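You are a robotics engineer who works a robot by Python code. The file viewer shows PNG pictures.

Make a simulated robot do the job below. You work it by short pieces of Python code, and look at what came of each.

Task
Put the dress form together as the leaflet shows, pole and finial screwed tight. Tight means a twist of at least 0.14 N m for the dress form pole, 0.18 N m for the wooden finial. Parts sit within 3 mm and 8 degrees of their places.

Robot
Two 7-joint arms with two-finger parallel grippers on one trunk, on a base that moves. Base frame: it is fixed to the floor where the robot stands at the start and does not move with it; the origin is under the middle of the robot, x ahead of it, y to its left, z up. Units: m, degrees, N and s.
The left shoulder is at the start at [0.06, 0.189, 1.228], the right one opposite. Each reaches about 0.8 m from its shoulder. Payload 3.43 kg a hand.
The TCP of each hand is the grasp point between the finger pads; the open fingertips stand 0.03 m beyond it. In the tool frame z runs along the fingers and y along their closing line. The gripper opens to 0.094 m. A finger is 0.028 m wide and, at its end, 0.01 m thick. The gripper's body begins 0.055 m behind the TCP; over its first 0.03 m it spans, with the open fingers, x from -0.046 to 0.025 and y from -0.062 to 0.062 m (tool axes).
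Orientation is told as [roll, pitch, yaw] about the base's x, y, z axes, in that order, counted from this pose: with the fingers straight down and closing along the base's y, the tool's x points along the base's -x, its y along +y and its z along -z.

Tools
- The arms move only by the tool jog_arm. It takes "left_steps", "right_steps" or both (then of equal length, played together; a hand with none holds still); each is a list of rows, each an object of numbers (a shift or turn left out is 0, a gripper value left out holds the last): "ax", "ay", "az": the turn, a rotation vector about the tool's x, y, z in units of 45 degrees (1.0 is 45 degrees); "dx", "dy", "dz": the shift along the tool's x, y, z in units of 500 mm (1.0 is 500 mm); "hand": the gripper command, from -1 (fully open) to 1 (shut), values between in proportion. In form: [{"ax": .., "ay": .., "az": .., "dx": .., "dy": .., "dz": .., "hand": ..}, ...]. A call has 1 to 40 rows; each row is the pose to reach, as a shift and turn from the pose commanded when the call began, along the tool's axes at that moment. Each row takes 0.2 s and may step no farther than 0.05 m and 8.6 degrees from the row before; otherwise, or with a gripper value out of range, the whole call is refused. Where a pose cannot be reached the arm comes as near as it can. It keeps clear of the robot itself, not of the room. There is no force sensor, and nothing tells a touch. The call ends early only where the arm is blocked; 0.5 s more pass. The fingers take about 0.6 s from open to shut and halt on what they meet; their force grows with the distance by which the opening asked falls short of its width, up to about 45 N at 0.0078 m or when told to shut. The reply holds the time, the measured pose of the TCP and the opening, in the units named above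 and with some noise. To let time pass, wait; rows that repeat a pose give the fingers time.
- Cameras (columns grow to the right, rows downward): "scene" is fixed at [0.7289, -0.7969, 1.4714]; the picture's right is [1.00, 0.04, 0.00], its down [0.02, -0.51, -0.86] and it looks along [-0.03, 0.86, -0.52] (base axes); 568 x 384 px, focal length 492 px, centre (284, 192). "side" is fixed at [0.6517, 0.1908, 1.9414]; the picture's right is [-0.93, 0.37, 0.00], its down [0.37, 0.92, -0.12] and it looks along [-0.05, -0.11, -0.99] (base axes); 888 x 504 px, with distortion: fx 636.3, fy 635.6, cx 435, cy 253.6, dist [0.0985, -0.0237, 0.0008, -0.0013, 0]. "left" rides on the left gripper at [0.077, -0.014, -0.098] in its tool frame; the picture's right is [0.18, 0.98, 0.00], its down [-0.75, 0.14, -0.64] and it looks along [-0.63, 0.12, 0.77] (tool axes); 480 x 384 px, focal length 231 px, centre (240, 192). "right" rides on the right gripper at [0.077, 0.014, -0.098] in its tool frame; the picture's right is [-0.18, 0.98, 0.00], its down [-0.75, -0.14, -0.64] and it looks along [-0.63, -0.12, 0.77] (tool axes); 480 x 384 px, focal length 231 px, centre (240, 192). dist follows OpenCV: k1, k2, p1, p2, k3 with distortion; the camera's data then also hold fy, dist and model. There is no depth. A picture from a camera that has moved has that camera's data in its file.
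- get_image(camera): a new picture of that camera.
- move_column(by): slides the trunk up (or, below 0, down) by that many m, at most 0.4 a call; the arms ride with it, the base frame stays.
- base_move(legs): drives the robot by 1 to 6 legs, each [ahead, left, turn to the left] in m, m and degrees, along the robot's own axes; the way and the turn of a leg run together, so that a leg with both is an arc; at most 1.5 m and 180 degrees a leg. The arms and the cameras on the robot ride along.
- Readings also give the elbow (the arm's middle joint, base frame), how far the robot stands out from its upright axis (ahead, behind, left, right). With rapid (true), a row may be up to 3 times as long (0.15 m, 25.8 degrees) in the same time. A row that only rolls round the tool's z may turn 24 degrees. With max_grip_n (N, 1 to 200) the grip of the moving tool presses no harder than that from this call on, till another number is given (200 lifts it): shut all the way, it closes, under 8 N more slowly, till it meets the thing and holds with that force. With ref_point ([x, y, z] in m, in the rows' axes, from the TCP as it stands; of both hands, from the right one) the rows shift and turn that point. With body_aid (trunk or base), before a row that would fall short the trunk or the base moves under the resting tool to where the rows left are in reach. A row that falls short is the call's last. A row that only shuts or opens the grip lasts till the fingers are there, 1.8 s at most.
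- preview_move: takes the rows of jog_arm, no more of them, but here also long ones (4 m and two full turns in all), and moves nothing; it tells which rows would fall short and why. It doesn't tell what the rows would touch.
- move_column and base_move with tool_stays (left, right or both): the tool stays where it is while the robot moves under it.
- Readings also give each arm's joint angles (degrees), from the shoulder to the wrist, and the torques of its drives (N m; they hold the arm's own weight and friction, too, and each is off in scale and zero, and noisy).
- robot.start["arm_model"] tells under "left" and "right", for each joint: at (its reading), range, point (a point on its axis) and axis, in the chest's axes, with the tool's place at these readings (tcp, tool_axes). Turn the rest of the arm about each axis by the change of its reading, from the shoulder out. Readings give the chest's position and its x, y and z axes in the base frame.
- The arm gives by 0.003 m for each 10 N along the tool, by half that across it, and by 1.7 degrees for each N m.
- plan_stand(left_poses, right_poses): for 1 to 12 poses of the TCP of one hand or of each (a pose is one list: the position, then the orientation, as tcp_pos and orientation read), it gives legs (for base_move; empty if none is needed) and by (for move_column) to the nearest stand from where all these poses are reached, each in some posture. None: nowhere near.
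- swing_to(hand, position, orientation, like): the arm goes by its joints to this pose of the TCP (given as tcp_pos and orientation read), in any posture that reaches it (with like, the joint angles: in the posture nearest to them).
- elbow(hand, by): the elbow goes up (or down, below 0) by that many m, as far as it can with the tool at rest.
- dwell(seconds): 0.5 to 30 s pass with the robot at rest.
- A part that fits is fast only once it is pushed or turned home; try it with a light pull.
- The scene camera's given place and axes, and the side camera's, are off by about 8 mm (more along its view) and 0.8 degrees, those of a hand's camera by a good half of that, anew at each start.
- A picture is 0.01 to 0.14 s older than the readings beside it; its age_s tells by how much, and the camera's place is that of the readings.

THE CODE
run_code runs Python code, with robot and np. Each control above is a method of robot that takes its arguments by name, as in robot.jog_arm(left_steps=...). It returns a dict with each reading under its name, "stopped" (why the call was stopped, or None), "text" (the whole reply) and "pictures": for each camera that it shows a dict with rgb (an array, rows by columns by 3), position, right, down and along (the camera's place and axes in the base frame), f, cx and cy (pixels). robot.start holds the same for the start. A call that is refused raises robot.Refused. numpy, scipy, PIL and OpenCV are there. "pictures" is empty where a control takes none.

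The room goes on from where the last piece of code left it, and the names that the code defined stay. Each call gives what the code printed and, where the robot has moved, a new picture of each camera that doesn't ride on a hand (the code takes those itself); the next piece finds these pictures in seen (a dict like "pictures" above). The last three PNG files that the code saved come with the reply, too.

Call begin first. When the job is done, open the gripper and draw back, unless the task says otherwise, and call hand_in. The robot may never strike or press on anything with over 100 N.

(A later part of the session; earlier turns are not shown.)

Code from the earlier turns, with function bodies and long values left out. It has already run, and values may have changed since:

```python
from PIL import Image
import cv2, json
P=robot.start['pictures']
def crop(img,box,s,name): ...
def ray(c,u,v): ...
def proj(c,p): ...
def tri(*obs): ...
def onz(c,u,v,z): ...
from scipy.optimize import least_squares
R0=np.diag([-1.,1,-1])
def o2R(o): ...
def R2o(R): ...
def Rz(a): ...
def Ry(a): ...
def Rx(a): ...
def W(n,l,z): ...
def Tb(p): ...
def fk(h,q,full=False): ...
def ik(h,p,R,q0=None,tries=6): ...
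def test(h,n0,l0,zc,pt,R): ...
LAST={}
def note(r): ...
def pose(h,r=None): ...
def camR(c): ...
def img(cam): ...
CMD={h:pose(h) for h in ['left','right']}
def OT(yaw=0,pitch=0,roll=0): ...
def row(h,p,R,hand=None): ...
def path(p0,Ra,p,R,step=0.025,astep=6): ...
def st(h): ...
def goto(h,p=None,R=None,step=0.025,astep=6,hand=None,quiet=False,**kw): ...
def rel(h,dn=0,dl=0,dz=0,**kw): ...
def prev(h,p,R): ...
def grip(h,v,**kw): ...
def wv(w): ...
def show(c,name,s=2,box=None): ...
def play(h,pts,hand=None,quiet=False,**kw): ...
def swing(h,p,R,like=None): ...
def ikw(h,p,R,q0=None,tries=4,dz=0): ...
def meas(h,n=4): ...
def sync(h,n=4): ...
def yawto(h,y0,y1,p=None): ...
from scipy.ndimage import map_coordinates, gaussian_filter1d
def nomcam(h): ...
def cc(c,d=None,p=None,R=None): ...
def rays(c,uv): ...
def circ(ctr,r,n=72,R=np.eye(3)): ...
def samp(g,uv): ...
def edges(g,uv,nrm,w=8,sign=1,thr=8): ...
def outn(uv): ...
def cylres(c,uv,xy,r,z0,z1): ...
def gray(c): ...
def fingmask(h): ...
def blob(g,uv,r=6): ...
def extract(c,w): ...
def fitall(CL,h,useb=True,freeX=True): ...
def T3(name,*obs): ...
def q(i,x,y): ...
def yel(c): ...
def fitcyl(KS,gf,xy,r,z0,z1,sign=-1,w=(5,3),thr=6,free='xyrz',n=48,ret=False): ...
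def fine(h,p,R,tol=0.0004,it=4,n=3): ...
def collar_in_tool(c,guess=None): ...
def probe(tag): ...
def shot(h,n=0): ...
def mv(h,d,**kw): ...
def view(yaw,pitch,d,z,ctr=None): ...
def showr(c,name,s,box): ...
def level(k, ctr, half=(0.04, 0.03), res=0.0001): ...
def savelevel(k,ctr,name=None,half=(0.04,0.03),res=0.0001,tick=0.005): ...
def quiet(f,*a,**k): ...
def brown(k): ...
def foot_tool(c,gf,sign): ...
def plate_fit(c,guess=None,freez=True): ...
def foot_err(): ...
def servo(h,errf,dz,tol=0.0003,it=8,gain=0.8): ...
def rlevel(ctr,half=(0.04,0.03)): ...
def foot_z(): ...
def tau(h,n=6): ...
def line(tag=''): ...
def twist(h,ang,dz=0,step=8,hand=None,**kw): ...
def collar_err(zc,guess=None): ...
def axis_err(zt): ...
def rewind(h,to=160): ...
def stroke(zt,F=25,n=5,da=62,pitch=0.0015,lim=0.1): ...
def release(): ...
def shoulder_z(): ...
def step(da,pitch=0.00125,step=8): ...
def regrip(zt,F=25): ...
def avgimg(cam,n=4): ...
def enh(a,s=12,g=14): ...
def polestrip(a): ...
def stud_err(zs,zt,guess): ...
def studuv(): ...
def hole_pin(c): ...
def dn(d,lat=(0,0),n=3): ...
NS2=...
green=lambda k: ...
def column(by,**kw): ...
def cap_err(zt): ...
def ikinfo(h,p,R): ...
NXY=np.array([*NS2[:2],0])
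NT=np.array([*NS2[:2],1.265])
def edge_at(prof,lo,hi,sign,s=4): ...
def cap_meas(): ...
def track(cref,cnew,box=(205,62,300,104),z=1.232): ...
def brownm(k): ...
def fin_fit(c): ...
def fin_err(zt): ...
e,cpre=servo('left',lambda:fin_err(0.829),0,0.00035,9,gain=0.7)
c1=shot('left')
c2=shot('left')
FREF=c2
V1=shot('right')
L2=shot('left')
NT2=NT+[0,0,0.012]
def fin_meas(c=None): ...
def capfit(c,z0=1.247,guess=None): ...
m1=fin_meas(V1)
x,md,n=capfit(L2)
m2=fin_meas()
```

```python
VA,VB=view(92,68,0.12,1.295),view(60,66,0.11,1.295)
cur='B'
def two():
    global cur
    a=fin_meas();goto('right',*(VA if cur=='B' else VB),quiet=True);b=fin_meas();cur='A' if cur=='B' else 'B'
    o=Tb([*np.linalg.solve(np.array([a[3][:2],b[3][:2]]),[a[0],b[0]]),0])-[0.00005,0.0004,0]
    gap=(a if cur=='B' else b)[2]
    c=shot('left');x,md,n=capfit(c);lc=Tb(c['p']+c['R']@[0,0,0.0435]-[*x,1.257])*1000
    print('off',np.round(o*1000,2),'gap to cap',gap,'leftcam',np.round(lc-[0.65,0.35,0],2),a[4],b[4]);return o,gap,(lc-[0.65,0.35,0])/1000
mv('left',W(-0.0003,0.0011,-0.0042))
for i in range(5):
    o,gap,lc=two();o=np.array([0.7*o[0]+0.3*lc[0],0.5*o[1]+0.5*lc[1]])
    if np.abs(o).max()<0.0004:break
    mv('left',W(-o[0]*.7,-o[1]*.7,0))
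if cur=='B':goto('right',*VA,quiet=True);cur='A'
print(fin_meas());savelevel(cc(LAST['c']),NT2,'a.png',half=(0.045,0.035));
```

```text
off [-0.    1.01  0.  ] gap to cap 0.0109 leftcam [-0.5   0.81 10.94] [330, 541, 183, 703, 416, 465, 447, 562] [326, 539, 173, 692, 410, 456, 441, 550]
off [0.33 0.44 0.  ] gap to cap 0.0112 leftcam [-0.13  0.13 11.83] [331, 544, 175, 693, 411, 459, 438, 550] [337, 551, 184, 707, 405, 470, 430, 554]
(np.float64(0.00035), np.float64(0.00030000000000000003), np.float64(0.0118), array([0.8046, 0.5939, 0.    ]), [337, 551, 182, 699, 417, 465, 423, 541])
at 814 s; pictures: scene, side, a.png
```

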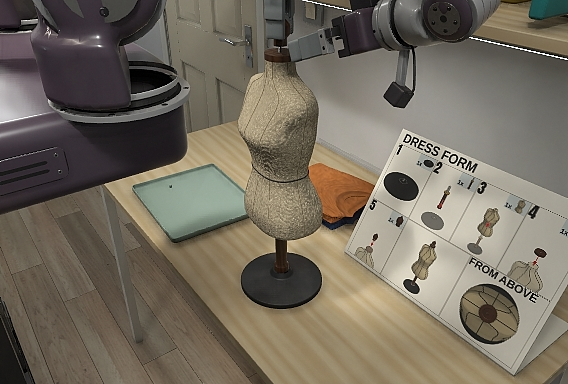

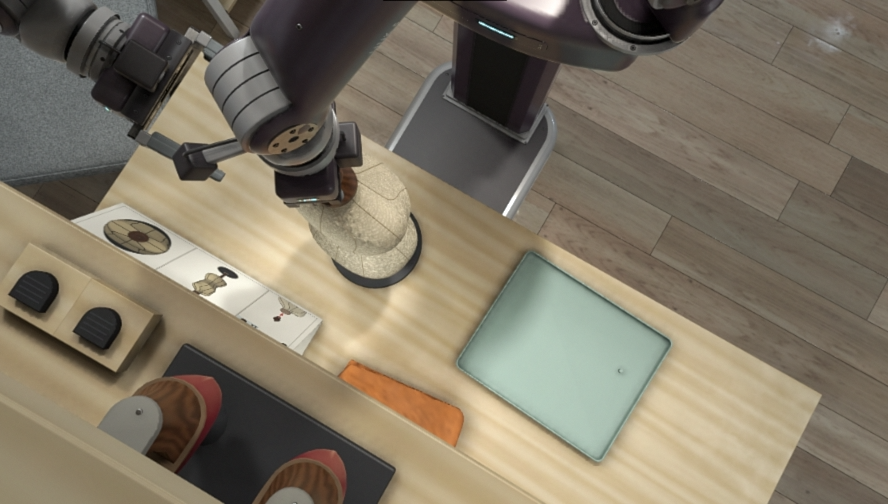

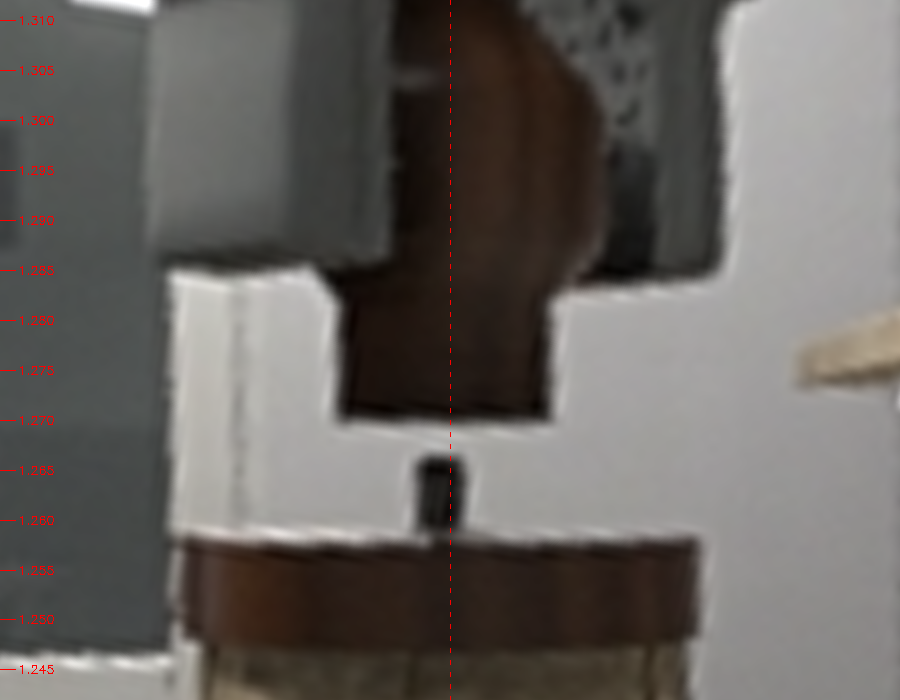

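```python
KR=cc(LAST['c'])
def fin_now():
    c=dict(LAST['c']);c['rgb']=img('right')['rgb'];return fin_meas(c)
t0=tau('left',4);print(t0)
for i in range(7):
    p,t=dn(0.0015,n=3);m=fin_now();print('    lat %.2f gap %.1f'%(m[0]*1000,m[2]*1000),m[4])
    if t[1]-t0[1]>1.0 and t[2]-t0[2]>0.7: print('load');break
savelevel(cc(LAST['c']),NT2,'a.png',half=(0.045,0.035));
```

```text
[  0.475  -11.8325  -9.575   -5.1125   0.0275  -0.195    0.0575]
cmd 1.3103 [ 0.5525 -0.4295  1.3121] [  0.2   0.  162.6] [  0.6  -11.71  -9.71  -5.2    0.04  -0.2    0.08]
    lat -0.90 gap 11.0 [327, 542, 185, 702, 420, 467, 432, 542]
cmd 1.3088 [ 0.5515 -0.4297  1.3106] [  0.2   0.  162.6] [  0.53 -11.76  -9.66  -5.19   0.03  -0.21   0.07]
    lat -0.95 gap 9.3 [327, 541, 185, 702, 420, 467, 449, 542]
cmd 1.3073 [ 0.5526 -0.4305  1.3085] [  0.2   0.  162.6] [  0.57 -11.85  -9.83  -5.01   0.05  -0.18   0.08]
    lat -0.10 gap 8.0 [336, 549, 185, 702, 420, 467, 462, 542]
cmd 1.3058 [ 0.553  -0.4298  1.3075] [  0.2   0.  162.6] [  0.64 -11.9  -10.    -5.09   0.05  -0.17   0.07]
    lat -0.40 gap 6.2 [333, 546, 185, 702, 420, 467, 480, 542]
cmd 1.3043 [ 0.5517 -0.4304  1.3044] [  0.2   0.  162.6] [  0.58 -12.02  -9.74  -4.92   0.05  -0.17   0.09]
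    lat -0.20 gap 4.8 [330, 544, 182, 696, 428, 464, 494, 542]
cmd 1.3028 [ 0.5515 -0.4303  1.3043] [  0.2   0.1 162.6] [  0.63 -10.71  -8.65  -4.43   0.03  -0.07   0.07]
    lat -0.20 gap 4.7 [329, 542, 180, 695, 429, 451, 494, 541]
load
at 828 s; pictures: scene, side, a.png
```

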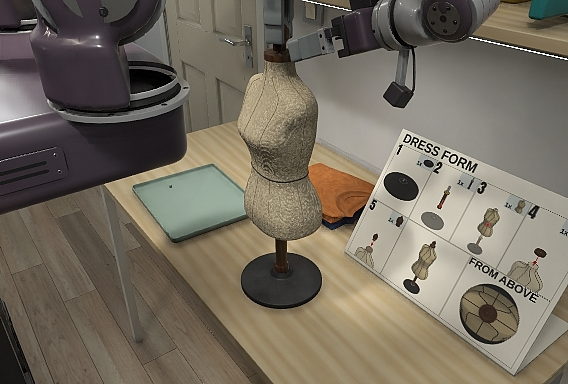

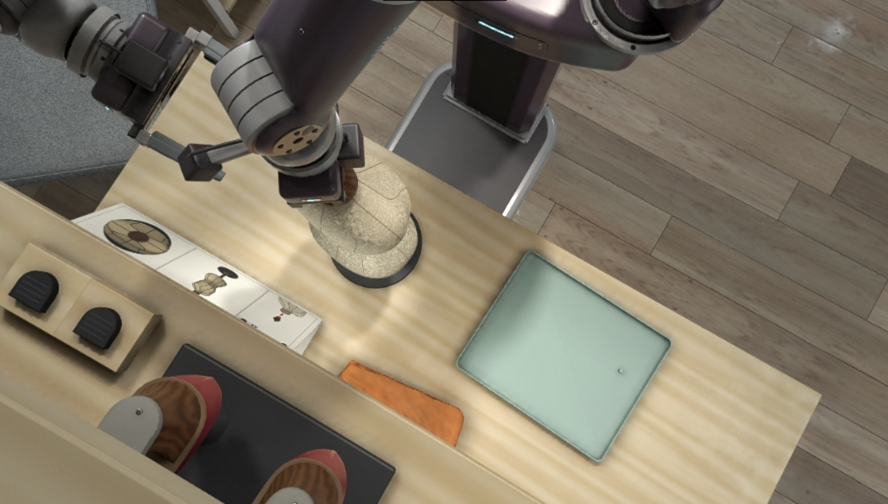

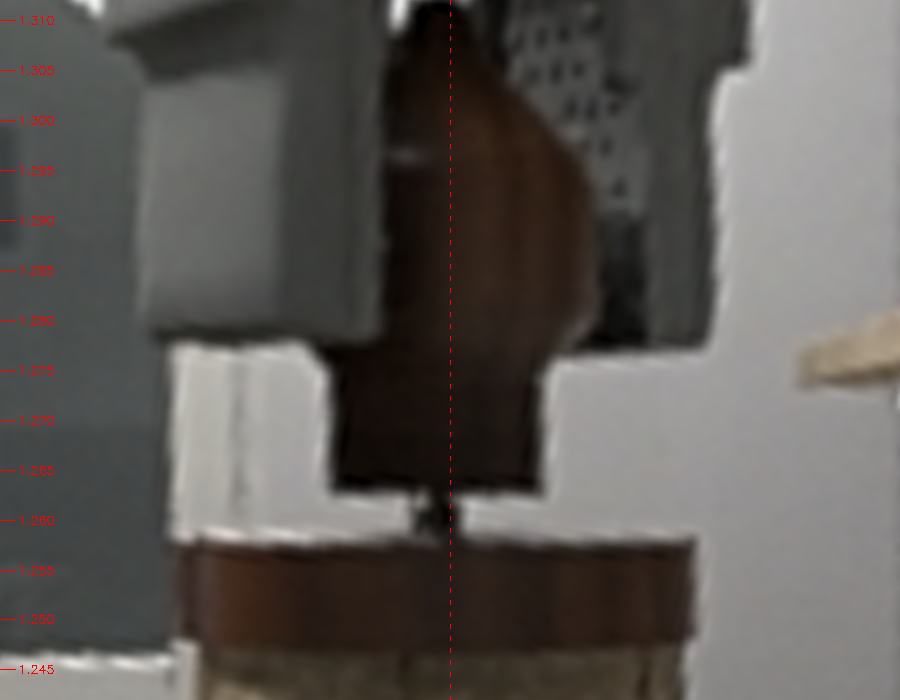

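```python
def torso_ang(c):
    k=cc(c);im,rt=level(k,NT-[0,0,0.03],(0.03,0.01));g=im.astype(float).mean(2)[20:120].mean(0)
    g=gaussian_filter1d(g,4)-gaussian_filter1d(g,20);i=150+np.argmin(g[150:450]);return round(float(np.degrees(np.arcsin((i-290)/250))),1)
def fstep(da,pitch=0.0008,step=8):
    r=twist('left',-da,dz=-pitch*da/360,step=step);t0=r['left_joint torques'][6]
    ts=[note(robot.dwell(seconds=0.5))['left_joint torques'] for i in range(3)]
    p,R=pose('left');m=fin_now()
    print('j7 %.1f cmdz %.4f z %.4f gap %.1f lat %.1f seam %.1f t0 %.2f'%(LAST['r']['left_joint angles'][6],CMD['left'][0][2],p[2],m[2]*1000,m[0]*1000,torso_ang(LAST['c']),t0),np.round(np.mean(ts,0),2),m[4][:4])
    return t0,np.mean(ts,0)[6],torso_ang(LAST['c'])
a0=torso_ang(LAST['c']);print(a0)
for da in (15,30,45,45,45,45,45,40):
    t0,t1,a=fstep(da)
    if abs(a-a0)>9:print('torso turns');break
savelevel(cc(LAST['c']),NT2-[0,0,0.015],'a.png',half=(0.045,0.035));
```

```text
-7.8
j7 139.9 cmdz 1.3028 z 1.3056 gap 4.8 lat -0.1 seam -6.4 t0 0.07 [  0.58 -10.78  -8.76  -4.48   0.04  -0.19   0.05] [335, 549, 184, 702]
j7 110.2 cmdz 1.3027 z 1.3055 gap 4.6 lat -0.2 seam -8.7 t0 0.05 [  0.57 -10.73  -8.66  -4.39   0.09  -0.1    0.1 ] [326, 540, 178, 693]
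j7 65.4 cmdz 1.3026 z 1.3054 gap 4.5 lat -0.2 seam -9.4 t0 0.06 [  0.47 -10.53  -8.6   -3.95   0.11  -0.08   0.1 ] [323, 537, 175, 690]
j7 20.4 cmdz 1.3025 z 1.3044 gap 4.3 lat -0.2 seam -7.8 t0 0.01 [  0.54 -10.66  -8.71  -4.07   0.07  -0.07   0.09] [330, 544, 181, 697]
j7 -24.5 cmdz 1.3024 z 1.3059 gap 4.2 lat -0.1 seam -7.8 t0 0.01 [  0.59 -10.03  -7.97  -3.88   0.03  -0.16   0.05] [332, 545, 181, 697]
j7 -70.4 cmdz 1.3023 z 1.3046 gap 4.0 lat -0.1 seam -6.2 t0 0.02 [ 0.75 -9.96 -7.88 -3.96 -0.11 -0.2   0.04] [339, 553, 189, 704]
j7 -115.3 cmdz 1.3022 z 1.3055 gap 4.0 lat -0.1 seam -7.8 t0 0.08 [  0.65 -10.    -7.87  -3.71  -0.05  -0.15   0.07] [332, 547, 183, 698]
j7 -155.0 cmdz 1.3021 z 1.3048 gap 3.9 lat 0.0 seam -6.9 t0 0.05 [ 0.5  -9.92 -7.98 -3.83  0.02 -0.29  0.07] [339, 554, 187, 706]
at 851 s; pictures: scene, side, a.png
```

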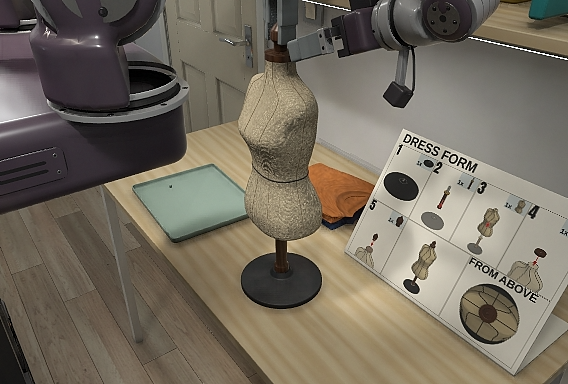

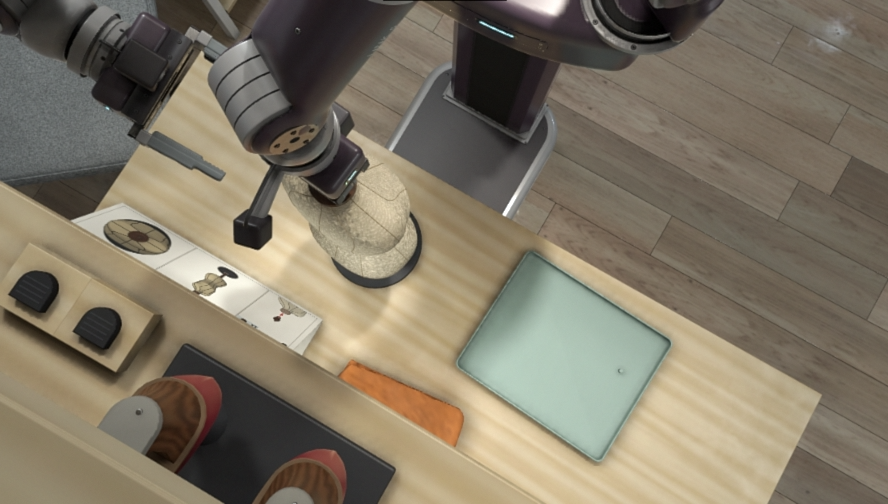

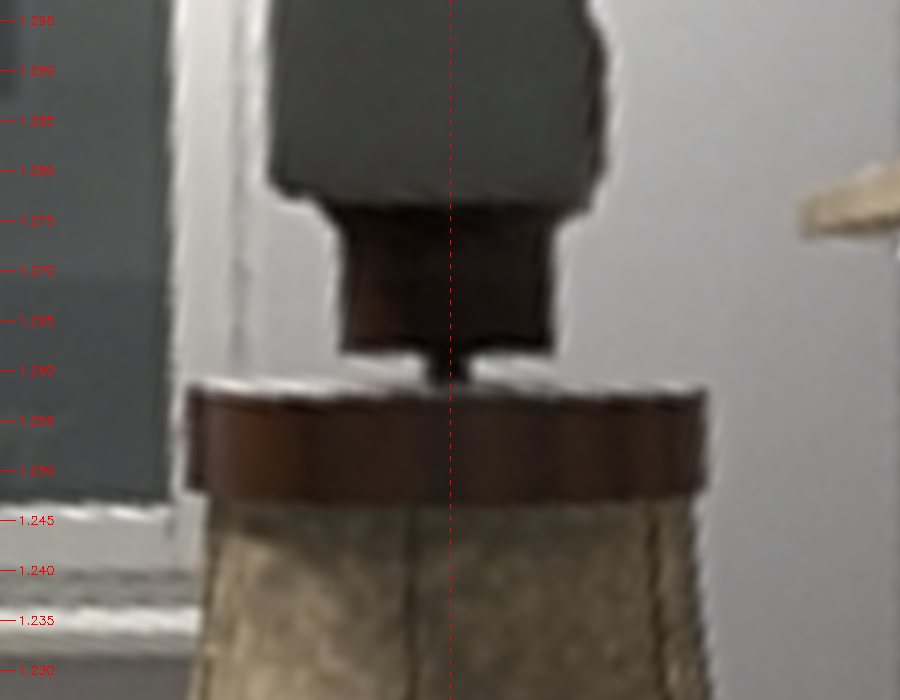

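```python
def cap_axis_err(zt):
    c=shot('left');x,md,n=capfit(c)
    if n<20 or md>0.5: show(c,'c.png',2);raise RuntimeError('cap not seen')
    LAST['capx']=x;return np.r_[c['p'][:2]-x-W(0.0004,0.0002,0)[:2],c['p'][2]-zt],c
def fregrip(zt,F=20,up=0.0015):
    mv('left',[0,0,up]);grip('left',wv(0.052),quiet=True);rewind('left')
    e,c=quiet(servo,'left',lambda:cap_axis_err(zt),0,0.0005,5,0.7);print('centred',np.round(Tb(e)*1000,1),Tb([*LAST['capx'],0]))
    grip('left',wv(0.038),quiet=True);grip('left',1,max_grip_n=F,quiet=True);mv('left',[0,0,-0.0008]);LAST['cl']=c
def fstroke(n=5,da=63):
    for i in range(n):
        t0,t1,a=fstep(da,0.001)
        if abs(a-a0)>9 or t1<-0.04:print('stop');return True
    return False
fregrip(1.304);show(LAST['cl'],'c.png',5,(160,60,340,220))
done=fstroke()
savelevel(cc(LAST['c']),NT2-[0,0,0.015],'a.png',half=(0.045,0.035));
```

```text
Traceback (most recent call last):
  File "code27", line 3, in quiet
    with contextlib.redirect_stdout(io.StringIO()): return f(*a,**k)
                                                           ~^^^^^^^^
  File "code28", line 7, in servo
    e,c=errf();d=e-[0,0,dz];print(np.round(Tb(e)*1000,2),np.round(R2o(c['R']),2))
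        ~~~~^^
  File "code71", line 8, in <lambda>
    e,c=quiet(servo,'left',lambda:cap_axis_err(zt),0,0.0005,5,0.7);print('centred',np.round(Tb(e)*1000,1),Tb([*LAST['capx'],0]))
                                  ~~~~~~~~~~~~^^^^
  File "code71", line 4, in cap_axis_err
    if n<20 or md>0.5: show(c,'c.png',2);raise RuntimeError('cap not seen')
                                         ^^^^^^^^^^^^^^^^^^^^^^^^^^^^^^^^^^
RuntimeError: cap not seen
at 858 s; pictures: scene, side, c.png
```

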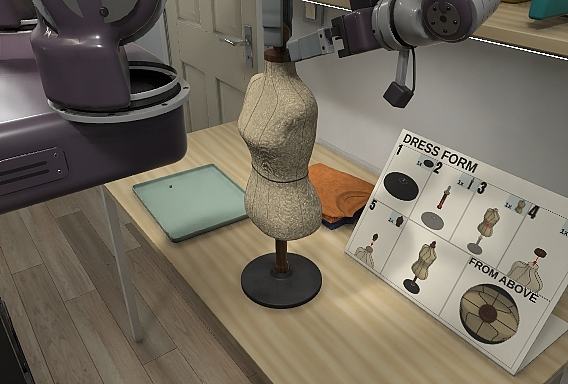

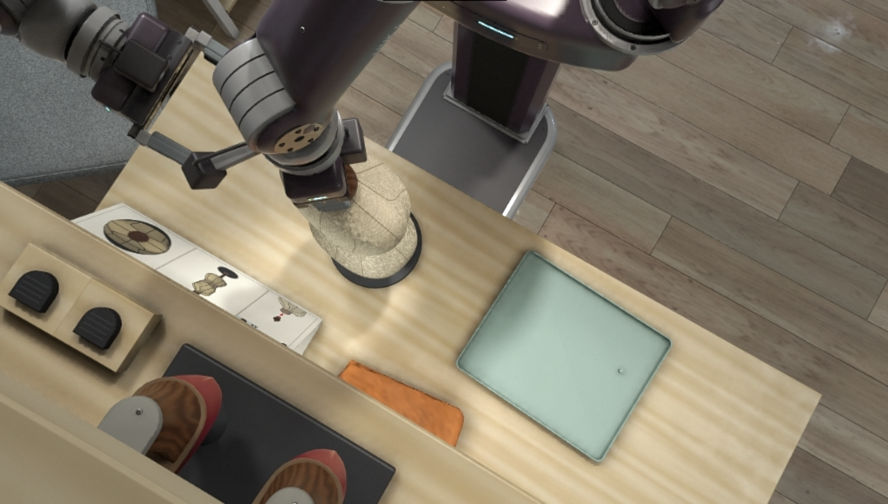

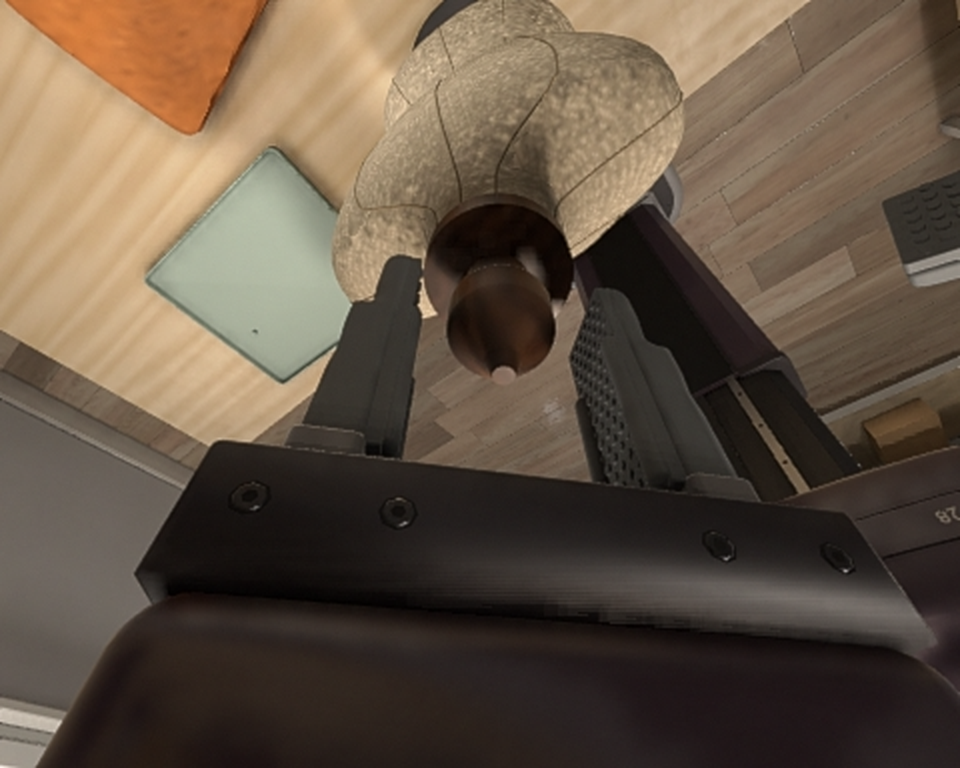

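```python
c=shot('left');print(capfit(c),Tb(c['p']));k=cc(c)
x=capfit(c)[0]
im=cv2.resize(c['rgb'][70:210,190:310],None,fx=8,fy=8,interpolation=cv2.INTER_CUBIC)
for z in (1.247,1.257):
    for u,v in proj(k,circ([*x,z],0.026,48)): cv2.circle(im,(int((u-190)*8),int((v-70)*8)),2,(255,0,0),-1)
u,v=proj(k,[*x,1.3075])[0];cv2.circle(im,(int((u-190)*8),int((v-70)*8)),3,(0,255,0),-1)
Image.fromarray(im).save('a.png')
```

```text
(array([ 0.6987, -0.0002]), np.float64(0.45425239337421336), 44) [ 0.55   -0.4283  1.3045]
at 858 s; pictures: scene, side, a.png
```

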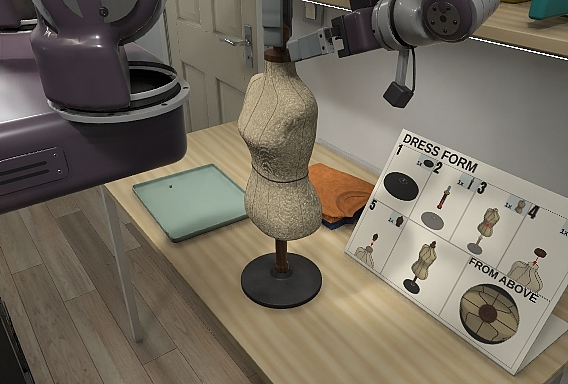

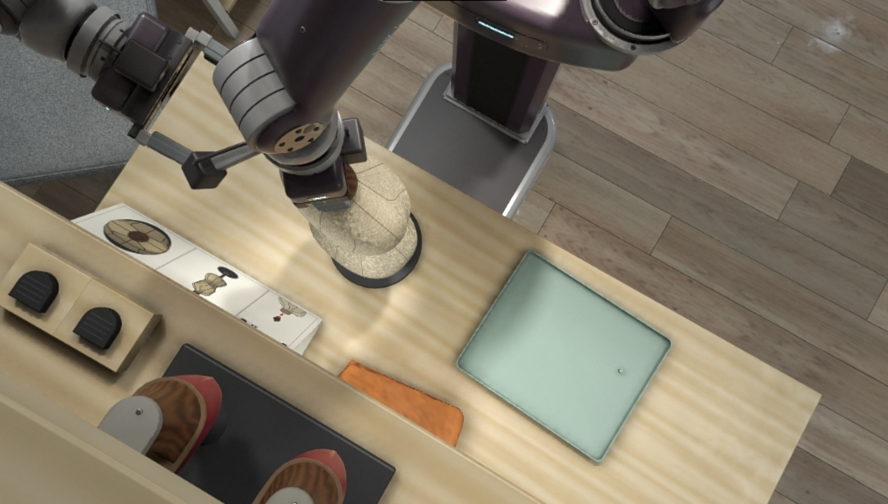

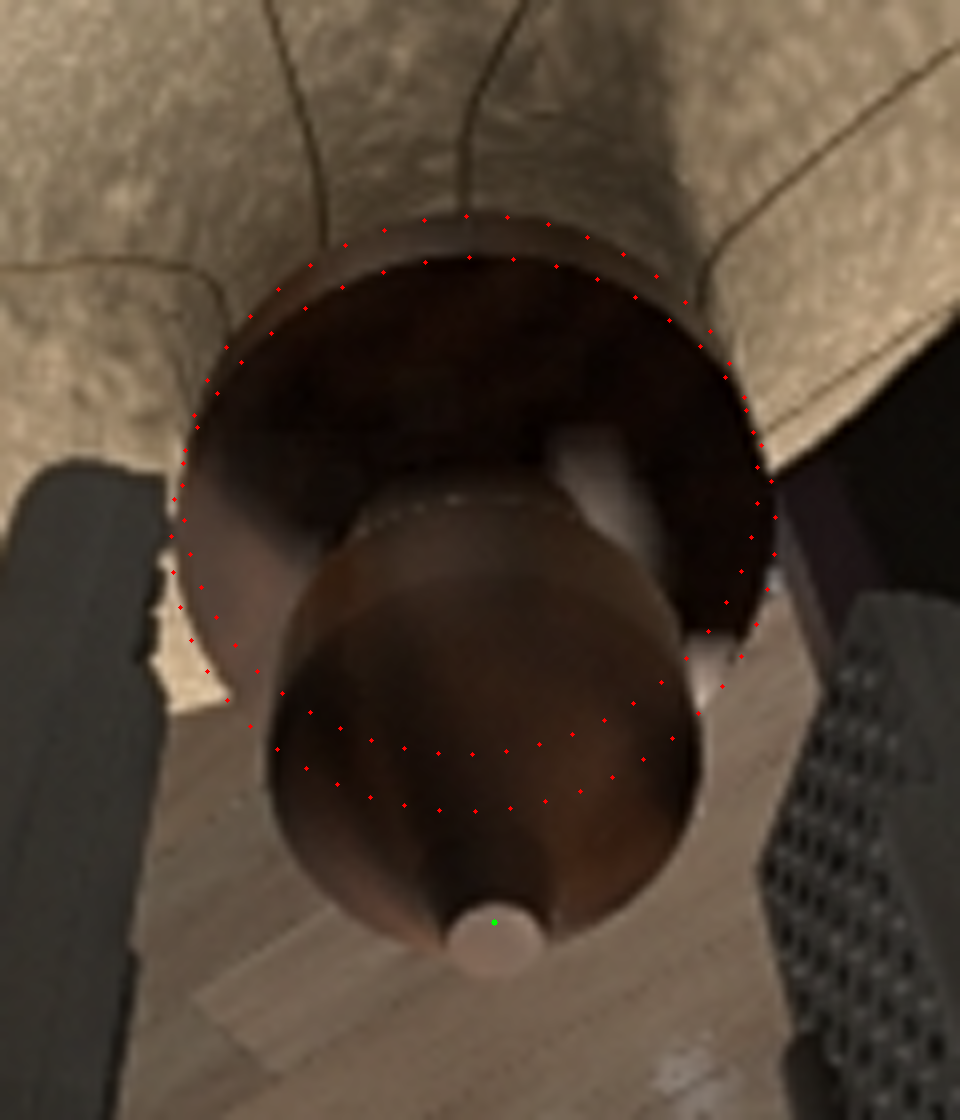

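```python
def cap_axis_err(zt):
    c=shot('left');x,md,n=capfit(c)
    if n<20 or md>1.2: show(c,'c.png',2);raise RuntimeError('cap not seen')
    LAST['capx']=x;return np.r_[c['p'][:2]-x-W(0.0003,0.0002,0)[:2],c['p'][2]-zt],c
def fclose(zt,F=20):
    e,c=quiet(servo,'left',lambda:cap_axis_err(zt),0,0.0005,5,0.7);print('centred',np.round(Tb(e)*1000,1),Tb([*LAST['capx'],0]))
    grip('left',wv(0.038),quiet=True);grip('left',1,max_grip_n=F,quiet=True);mv('left',[0,0,-0.0008]);LAST['cl']=c
def fopen(up=0.0012):
    mv('left',[0,0,up]);grip('left',wv(0.052),quiet=True);rewind('left')
fclose(1.304);done=fstroke()
if not done:
    fopen();fclose(1.3032);done=fstroke()
savelevel(cc(LAST['c']),NT2-[0,0,0.015],'a.png',half=(0.045,0.035));
```

```text
Traceback (most recent call last):
  File "code27", line 3, in quiet
    with contextlib.redirect_stdout(io.StringIO()): return f(*a,**k)
                                                           ~^^^^^^^^
  File "code28", line 7, in servo
    e,c=errf();d=e-[0,0,dz];print(np.round(Tb(e)*1000,2),np.round(R2o(c['R']),2))
        ~~~~^^
  File "code73", line 7, in <lambda>
    e,c=quiet(servo,'left',lambda:cap_axis_err(zt),0,0.0005,5,0.7);print('centred',np.round(Tb(e)*1000,1),Tb([*LAST['capx'],0]))
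                                  ~~~~~~~~~~~~^^^^
  File "code73", line 4, in cap_axis_err
    if n<20 or md>1.2: show(c,'c.png',2);raise RuntimeError('cap not seen')
                                         ^^^^^^^^^^^^^^^^^^^^^^^^^^^^^^^^^^
RuntimeError: cap not seen
at 861 s; pictures: scene, side, c.png
```

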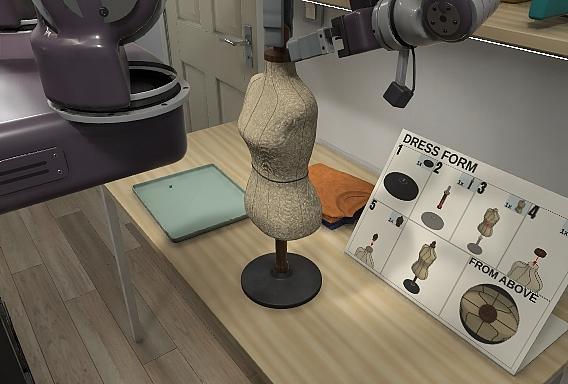

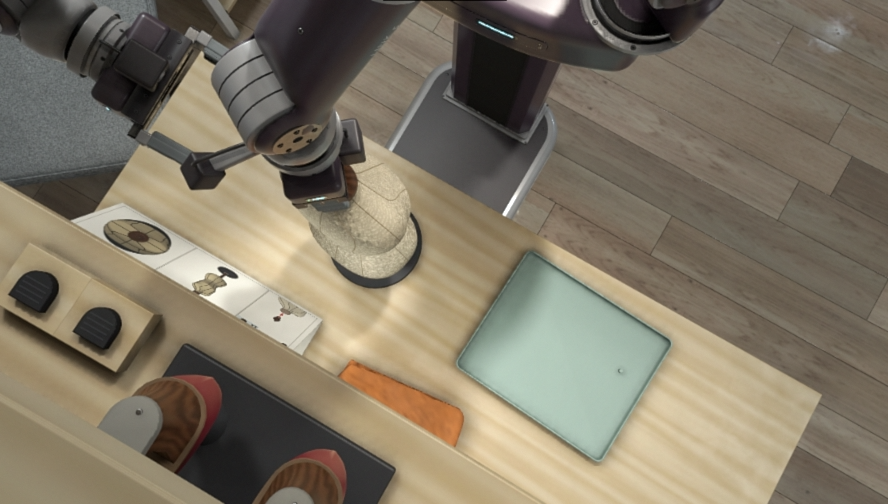

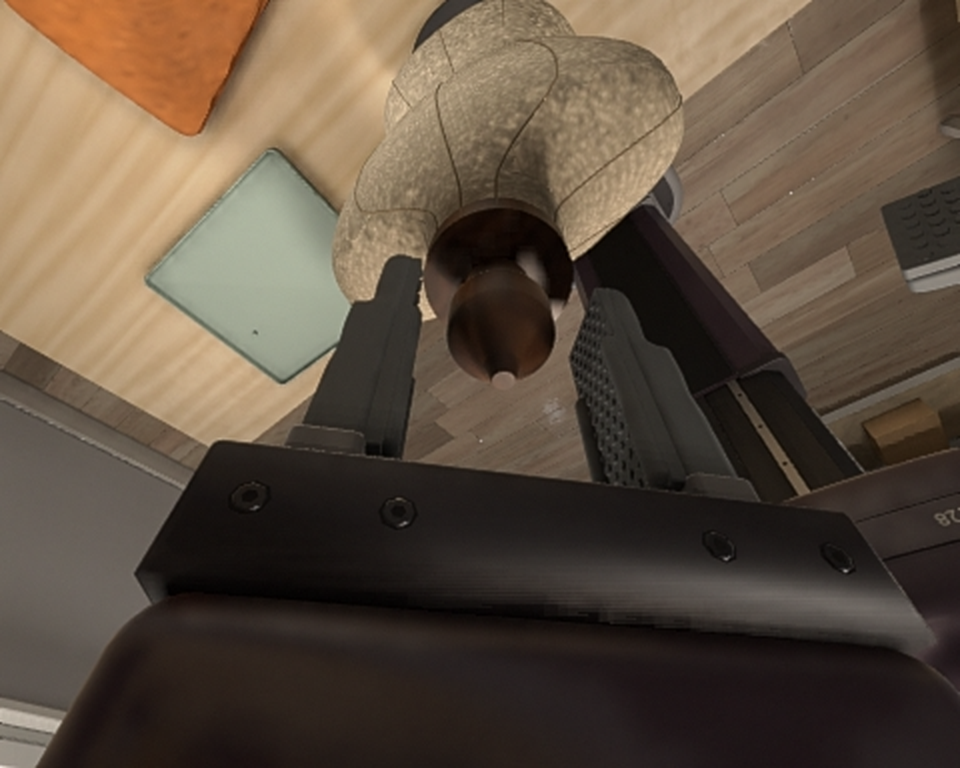

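```python
def tipuv(c):
    g=c['rgb'].astype(np.float32).mean(2);best=None
    t=np.zeros((17,19),np.float32);cv2.ellipse(t,(9,8),(6,5),0,0,360,1,-1);t=cv2.GaussianBlur(t,(0,0),0.8)
    m=np.zeros_like(t);m[:11]=1
    res=cv2.matchTemplate(g[170:212,232:274],t[:11],cv2.TM_CCOEFF_NORMED);y,x=np.unravel_index(np.argmax(res),res.shape)
    sub=lambda v:0.5*(v[0]-v[2])/(v[0]-2*v[1]+v[2]) if len(v)==3 else 0
    return np.array([232+x+9.5+sub(res[y,x-1:x+2]),170+y+8.5+sub(res[y-1:y+2,x])]),res.max()
print(tipuv(L2),tipuv(c),tipuv(FREF))
uv0=tipuv(L2)[0];k0=cc(L2,p=np.zeros(3),R=R0);TIP=R0.T@onz(k0,*uv0,0.003);print(TIP)
def tip_err(zt):
    c=shot('left');uv,s=tipuv(c)
    if s<0.7: show(c,'c.png',2);raise RuntimeError('tip not seen')
    k=cc(c,p=np.zeros(3),R=R0);pt=R0.T@onz(k,*uv,0.003-(c['p'][2]-zt));e=-(c['R']@(pt-TIP));LAST['capx']=(c['p']+c['R']@pt)[:2]
    return np.r_[e[:2],c['p'][2]-zt],c
print(Tb(tip_err(1.3045)[0])*1000)
def fclose(zt,F=20):
    e,c=quiet(servo,'left',lambda:tip_err(zt),0,0.0005,5,0.7);print('centred',np.round(Tb(e)*1000,1),Tb([*LAST['capx'],0]))
    grip('left',wv(0.038),quiet=True);grip('left',1,max_grip_n=F,quiet=True);mv('left',[0,0,-0.0008]);LAST['cl']=c
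fclose(1.3045);done=fstroke()
savelevel(cc(LAST['c']),NT2-[0,0,0.015],'a.png',half=(0.045,0.035));
```

```text
(array([264.5   , 192.7536]), np.float32(0.63914585)) (array([252.0988, 188.4095]), np.float32(0.8043149)) (array([264.5   , 192.2845]), np.float32(0.77109265))
[-0.0022  0.0076 -0.003 ]
[-5.6138 -4.0036 -0.7307]
centred [-0.3  0.3  0.8] [ 0.5492 -0.4282  0.    ]
j7 96.2 cmdz 1.3019 z 1.3045 gap 3.5 lat -0.2 seam 0.2 t0 0.13 [  0.52 -10.13  -7.99  -4.19  -0.06  -0.19   0.06] [370, 581, 221, 734]
j7 32.9 cmdz 1.3018 z 1.3042 gap 3.5 lat -0.2 seam -1.4 t0 0.08 [  0.7  -10.96  -8.73  -4.55  -0.1   -0.14   0.05] [367, 578, 218, 730]
j7 -29.9 cmdz 1.3016 z 1.3039 gap 3.2 lat -0.1 seam -1.6 t0 0.01 [ 1.   -9.98 -8.   -3.88 -0.35 -0.17  0.05] [366, 576, 217, 727]
j7 -93.0 cmdz 1.3014 z 1.3038 gap 3.0 lat -0.2 seam -1.6 t0 0.03 [ 0.61 -9.87 -7.69 -3.76 -0.05 -0.09  0.07] [368, 579, 220, 731]
j7 -156.0 cmdz 1.3012 z 1.3034 gap 2.8 lat -0.2 seam -1.6 t0 0.04 [  0.96 -10.71  -8.67  -4.26  -0.08   0.01   0.09] [366, 578, 218, 729]
at 883 s; pictures: scene, side, a.png
```

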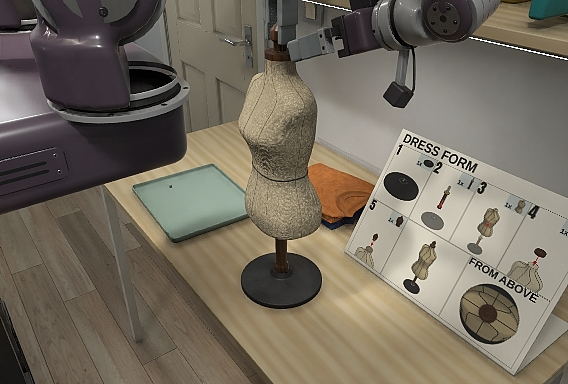

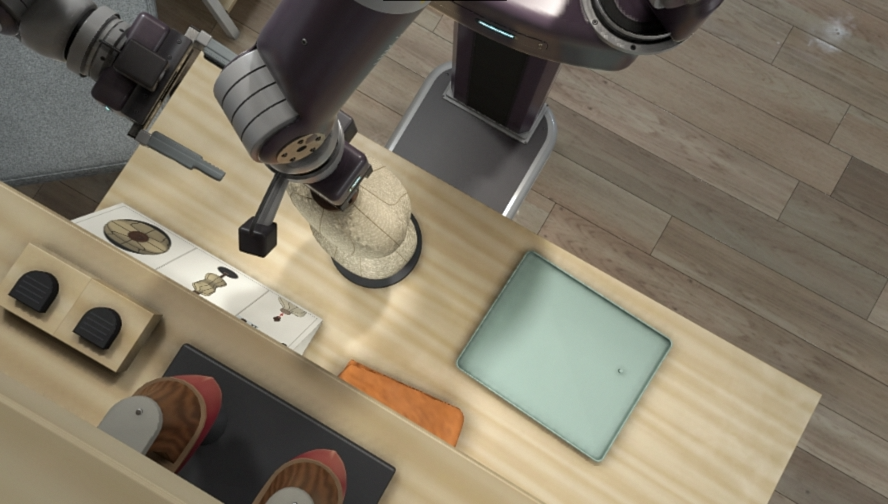

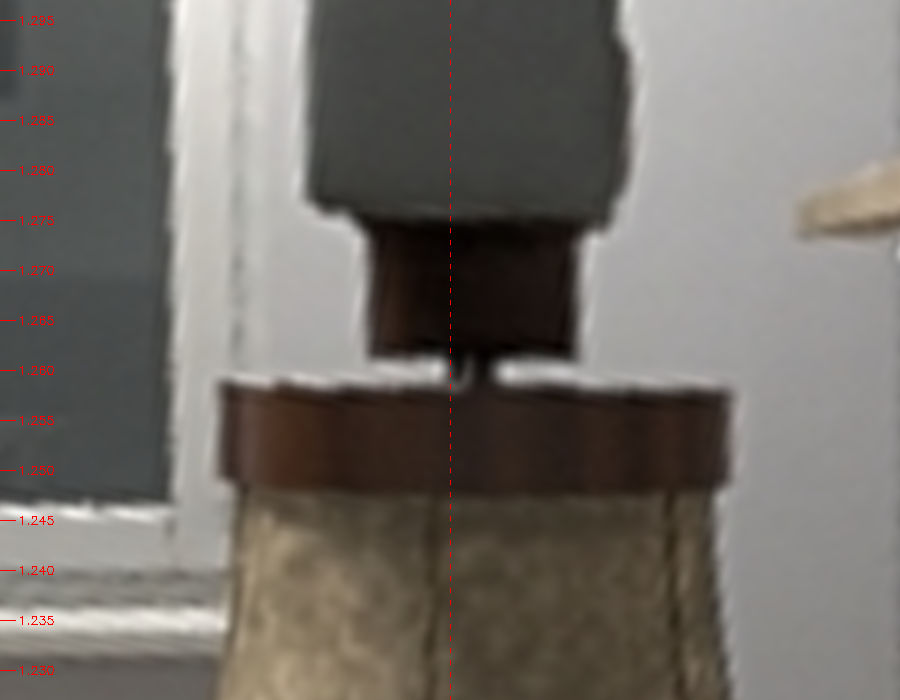

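```python
TIP=R0.T@onz(k0,253.2,190.0,0.003);print(TIP)
fopen()
m=fin_now();print(m);savelevel(cc(LAST['c']),NT2-[0,0,0.015],'a.png',half=(0.045,0.035))
c=shot('left');print(tipuv(c));show(c,'c.png',5,(160,60,340,220))
s_=img('side')['rgb'];Image.fromarray(np.hstack([P['side']['rgb'][200:300,330:440],s_[200:300,330:440]])).resize((220*6,600),Image.LANCZOS).save('b.png')
```

```text
[-0.0014  0.0012 -0.003 ]
(np.float64(-0.0002), np.float64(0.00095), np.float64(0.003), array([0.8046, 0.5939, 0.    ]), [330, 544, 181, 697, 380, 475, 512, 542])
(array([263.3911, 194.2524]), np.float32(0.81934583))
at 888 s; pictures: scene, side, a.png, c.png, b.png
```

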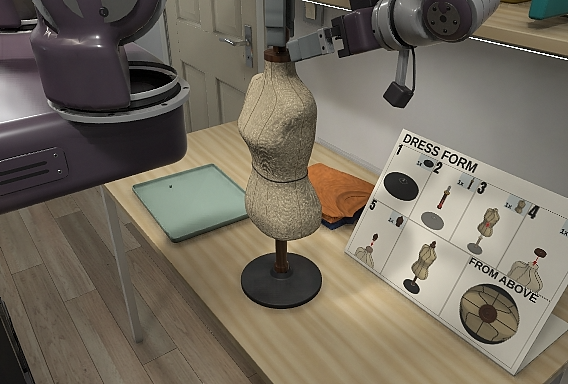

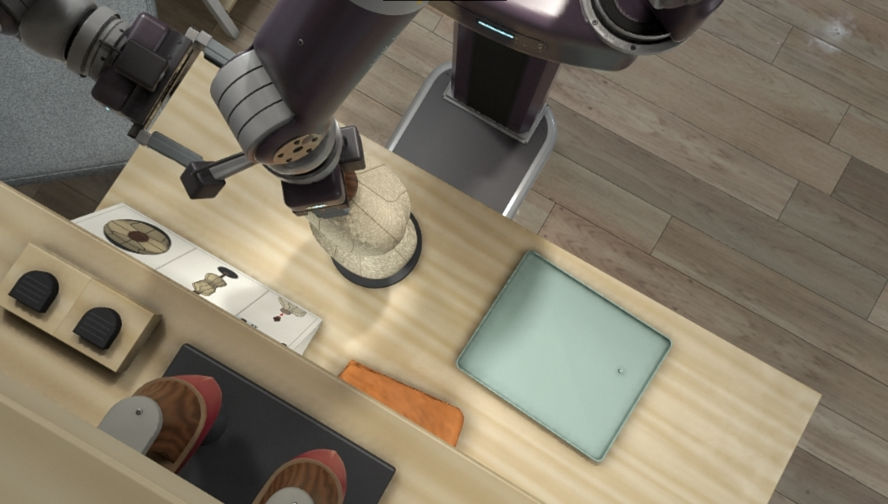

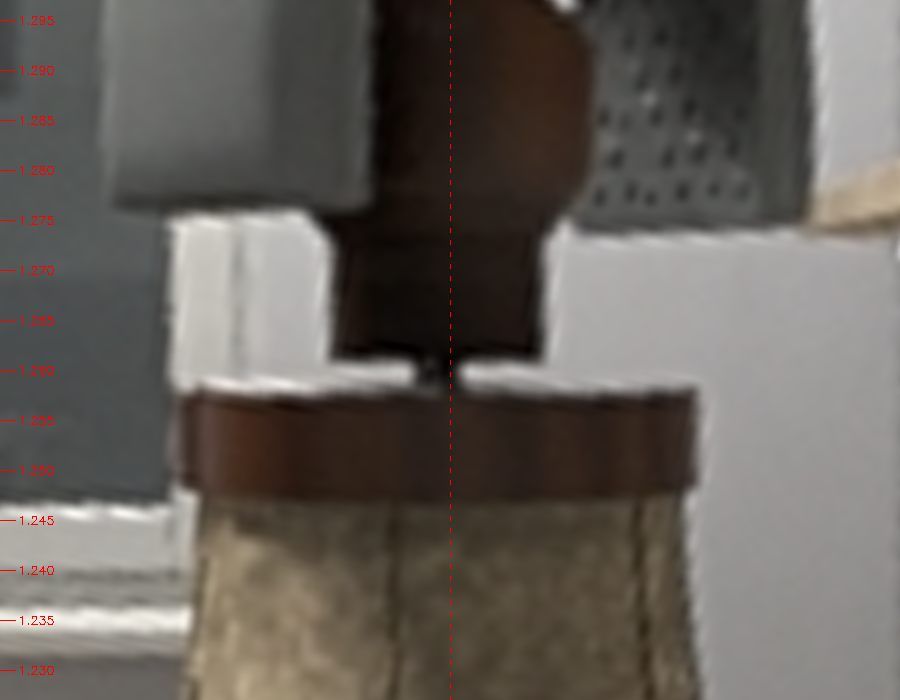

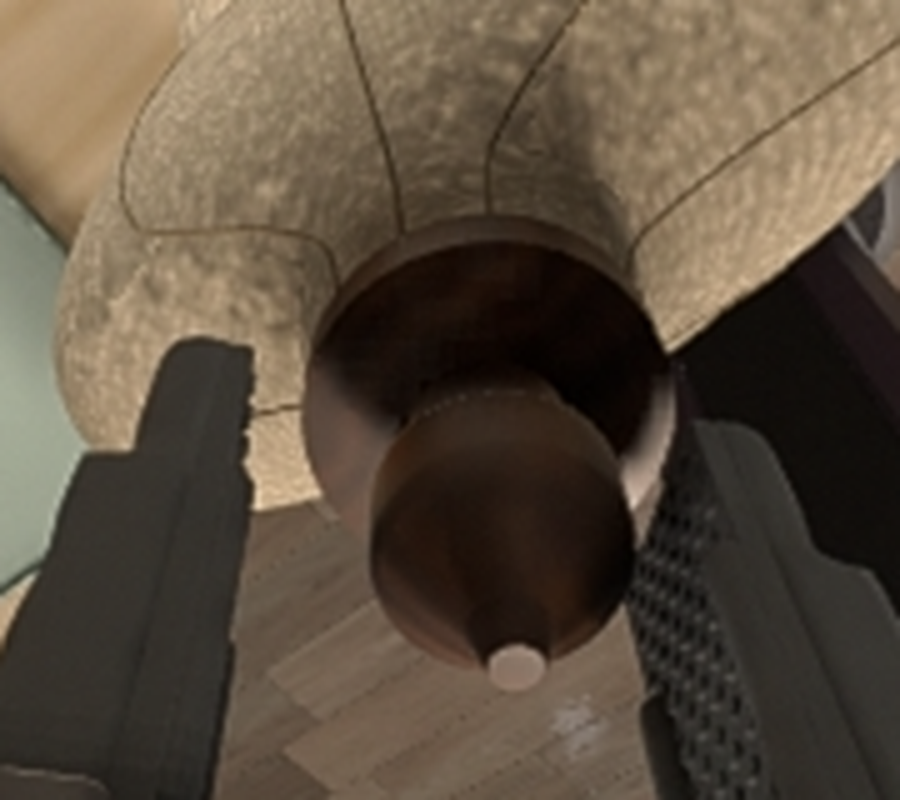

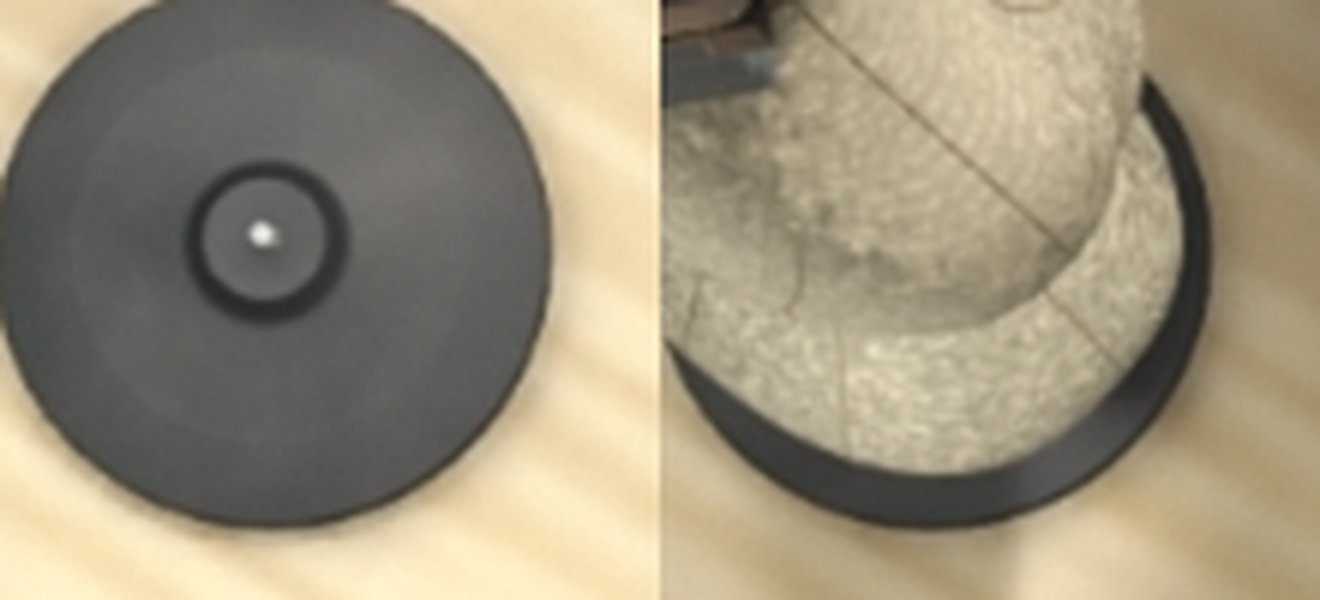

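```python
a0=torso_ang(LAST['c']);print(a0)
zt=1.3036
for s in range(2):
    fclose(zt);done=fstroke()
    if done:break
    fopen();zt-=0.00087
m=fin_now();print(m);savelevel(cc(LAST['c']),NT2-[0,0,0.015],'a.png',half=(0.045,0.035));
```

```text
-10.6
centred [0.5 0.4 0.7] [ 0.5489 -0.4275  0.    ]
j7 97.9 cmdz 1.3012 z 1.3039 gap 2.7 lat -0.3 seam -16.3 t0 0.05 [  0.35 -10.55  -8.6   -4.06   0.1   -0.03   0.09] [308, 523, 160, 678]
j7 34.1 cmdz 1.3010 z 1.3031 gap 2.4 lat -0.3 seam -16.5 t0 0.05 [  0.54 -10.    -7.8   -3.83   0.04  -0.07   0.08] [314, 527, 167, 681]
j7 -28.2 cmdz 1.3009 z 1.3029 gap 2.2 lat -0.2 seam -16.3 t0 -0.01 [ 0.7  -9.93 -7.9  -3.74 -0.04 -0.09  0.1 ] [318, 529, 169, 682]
j7 -91.0 cmdz 1.3007 z 1.3029 gap 2.3 lat -0.2 seam -13.2 t0 0.02 [ 0.67 -9.84 -7.94 -3.86  0.   -0.13  0.05] [332, 545, 184, 698]
j7 -154.3 cmdz 1.3005 z 1.3030 gap 2.5 lat -0.1 seam -11.1 t0 0.04 [ 0.6  -9.85 -8.18 -3.78 -0.02 -0.2   0.05] [340, 555, 189, 708]
centred [-0.1 -0.1 -0.5] [ 0.5495 -0.4282  0.    ]
j7 97.2 cmdz 1.3013 z 1.3029 gap 2.1 lat -0.4 seam -19.1 t0 0.10 [  0.32 -11.77  -9.67  -4.94   0.06  -0.14   0.1 ] [314, 529, 166, 685]
j7 34.5 cmdz 1.3011 z 1.3027 gap 2.0 lat -0.3 seam -20.9 t0 0.05 [  0.34 -10.75  -8.42  -3.96   0.13  -0.06   0.08] [309, 523, 161, 678]
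stop
(np.float64(-0.00035), np.float64(-0.00185), np.float64(0.002), array([0.8046, 0.5939, 0.    ]), [309, 523, 161, 678, 380, 489, 519, 539])
at 928 s; pictures: scene, side, a.png
```

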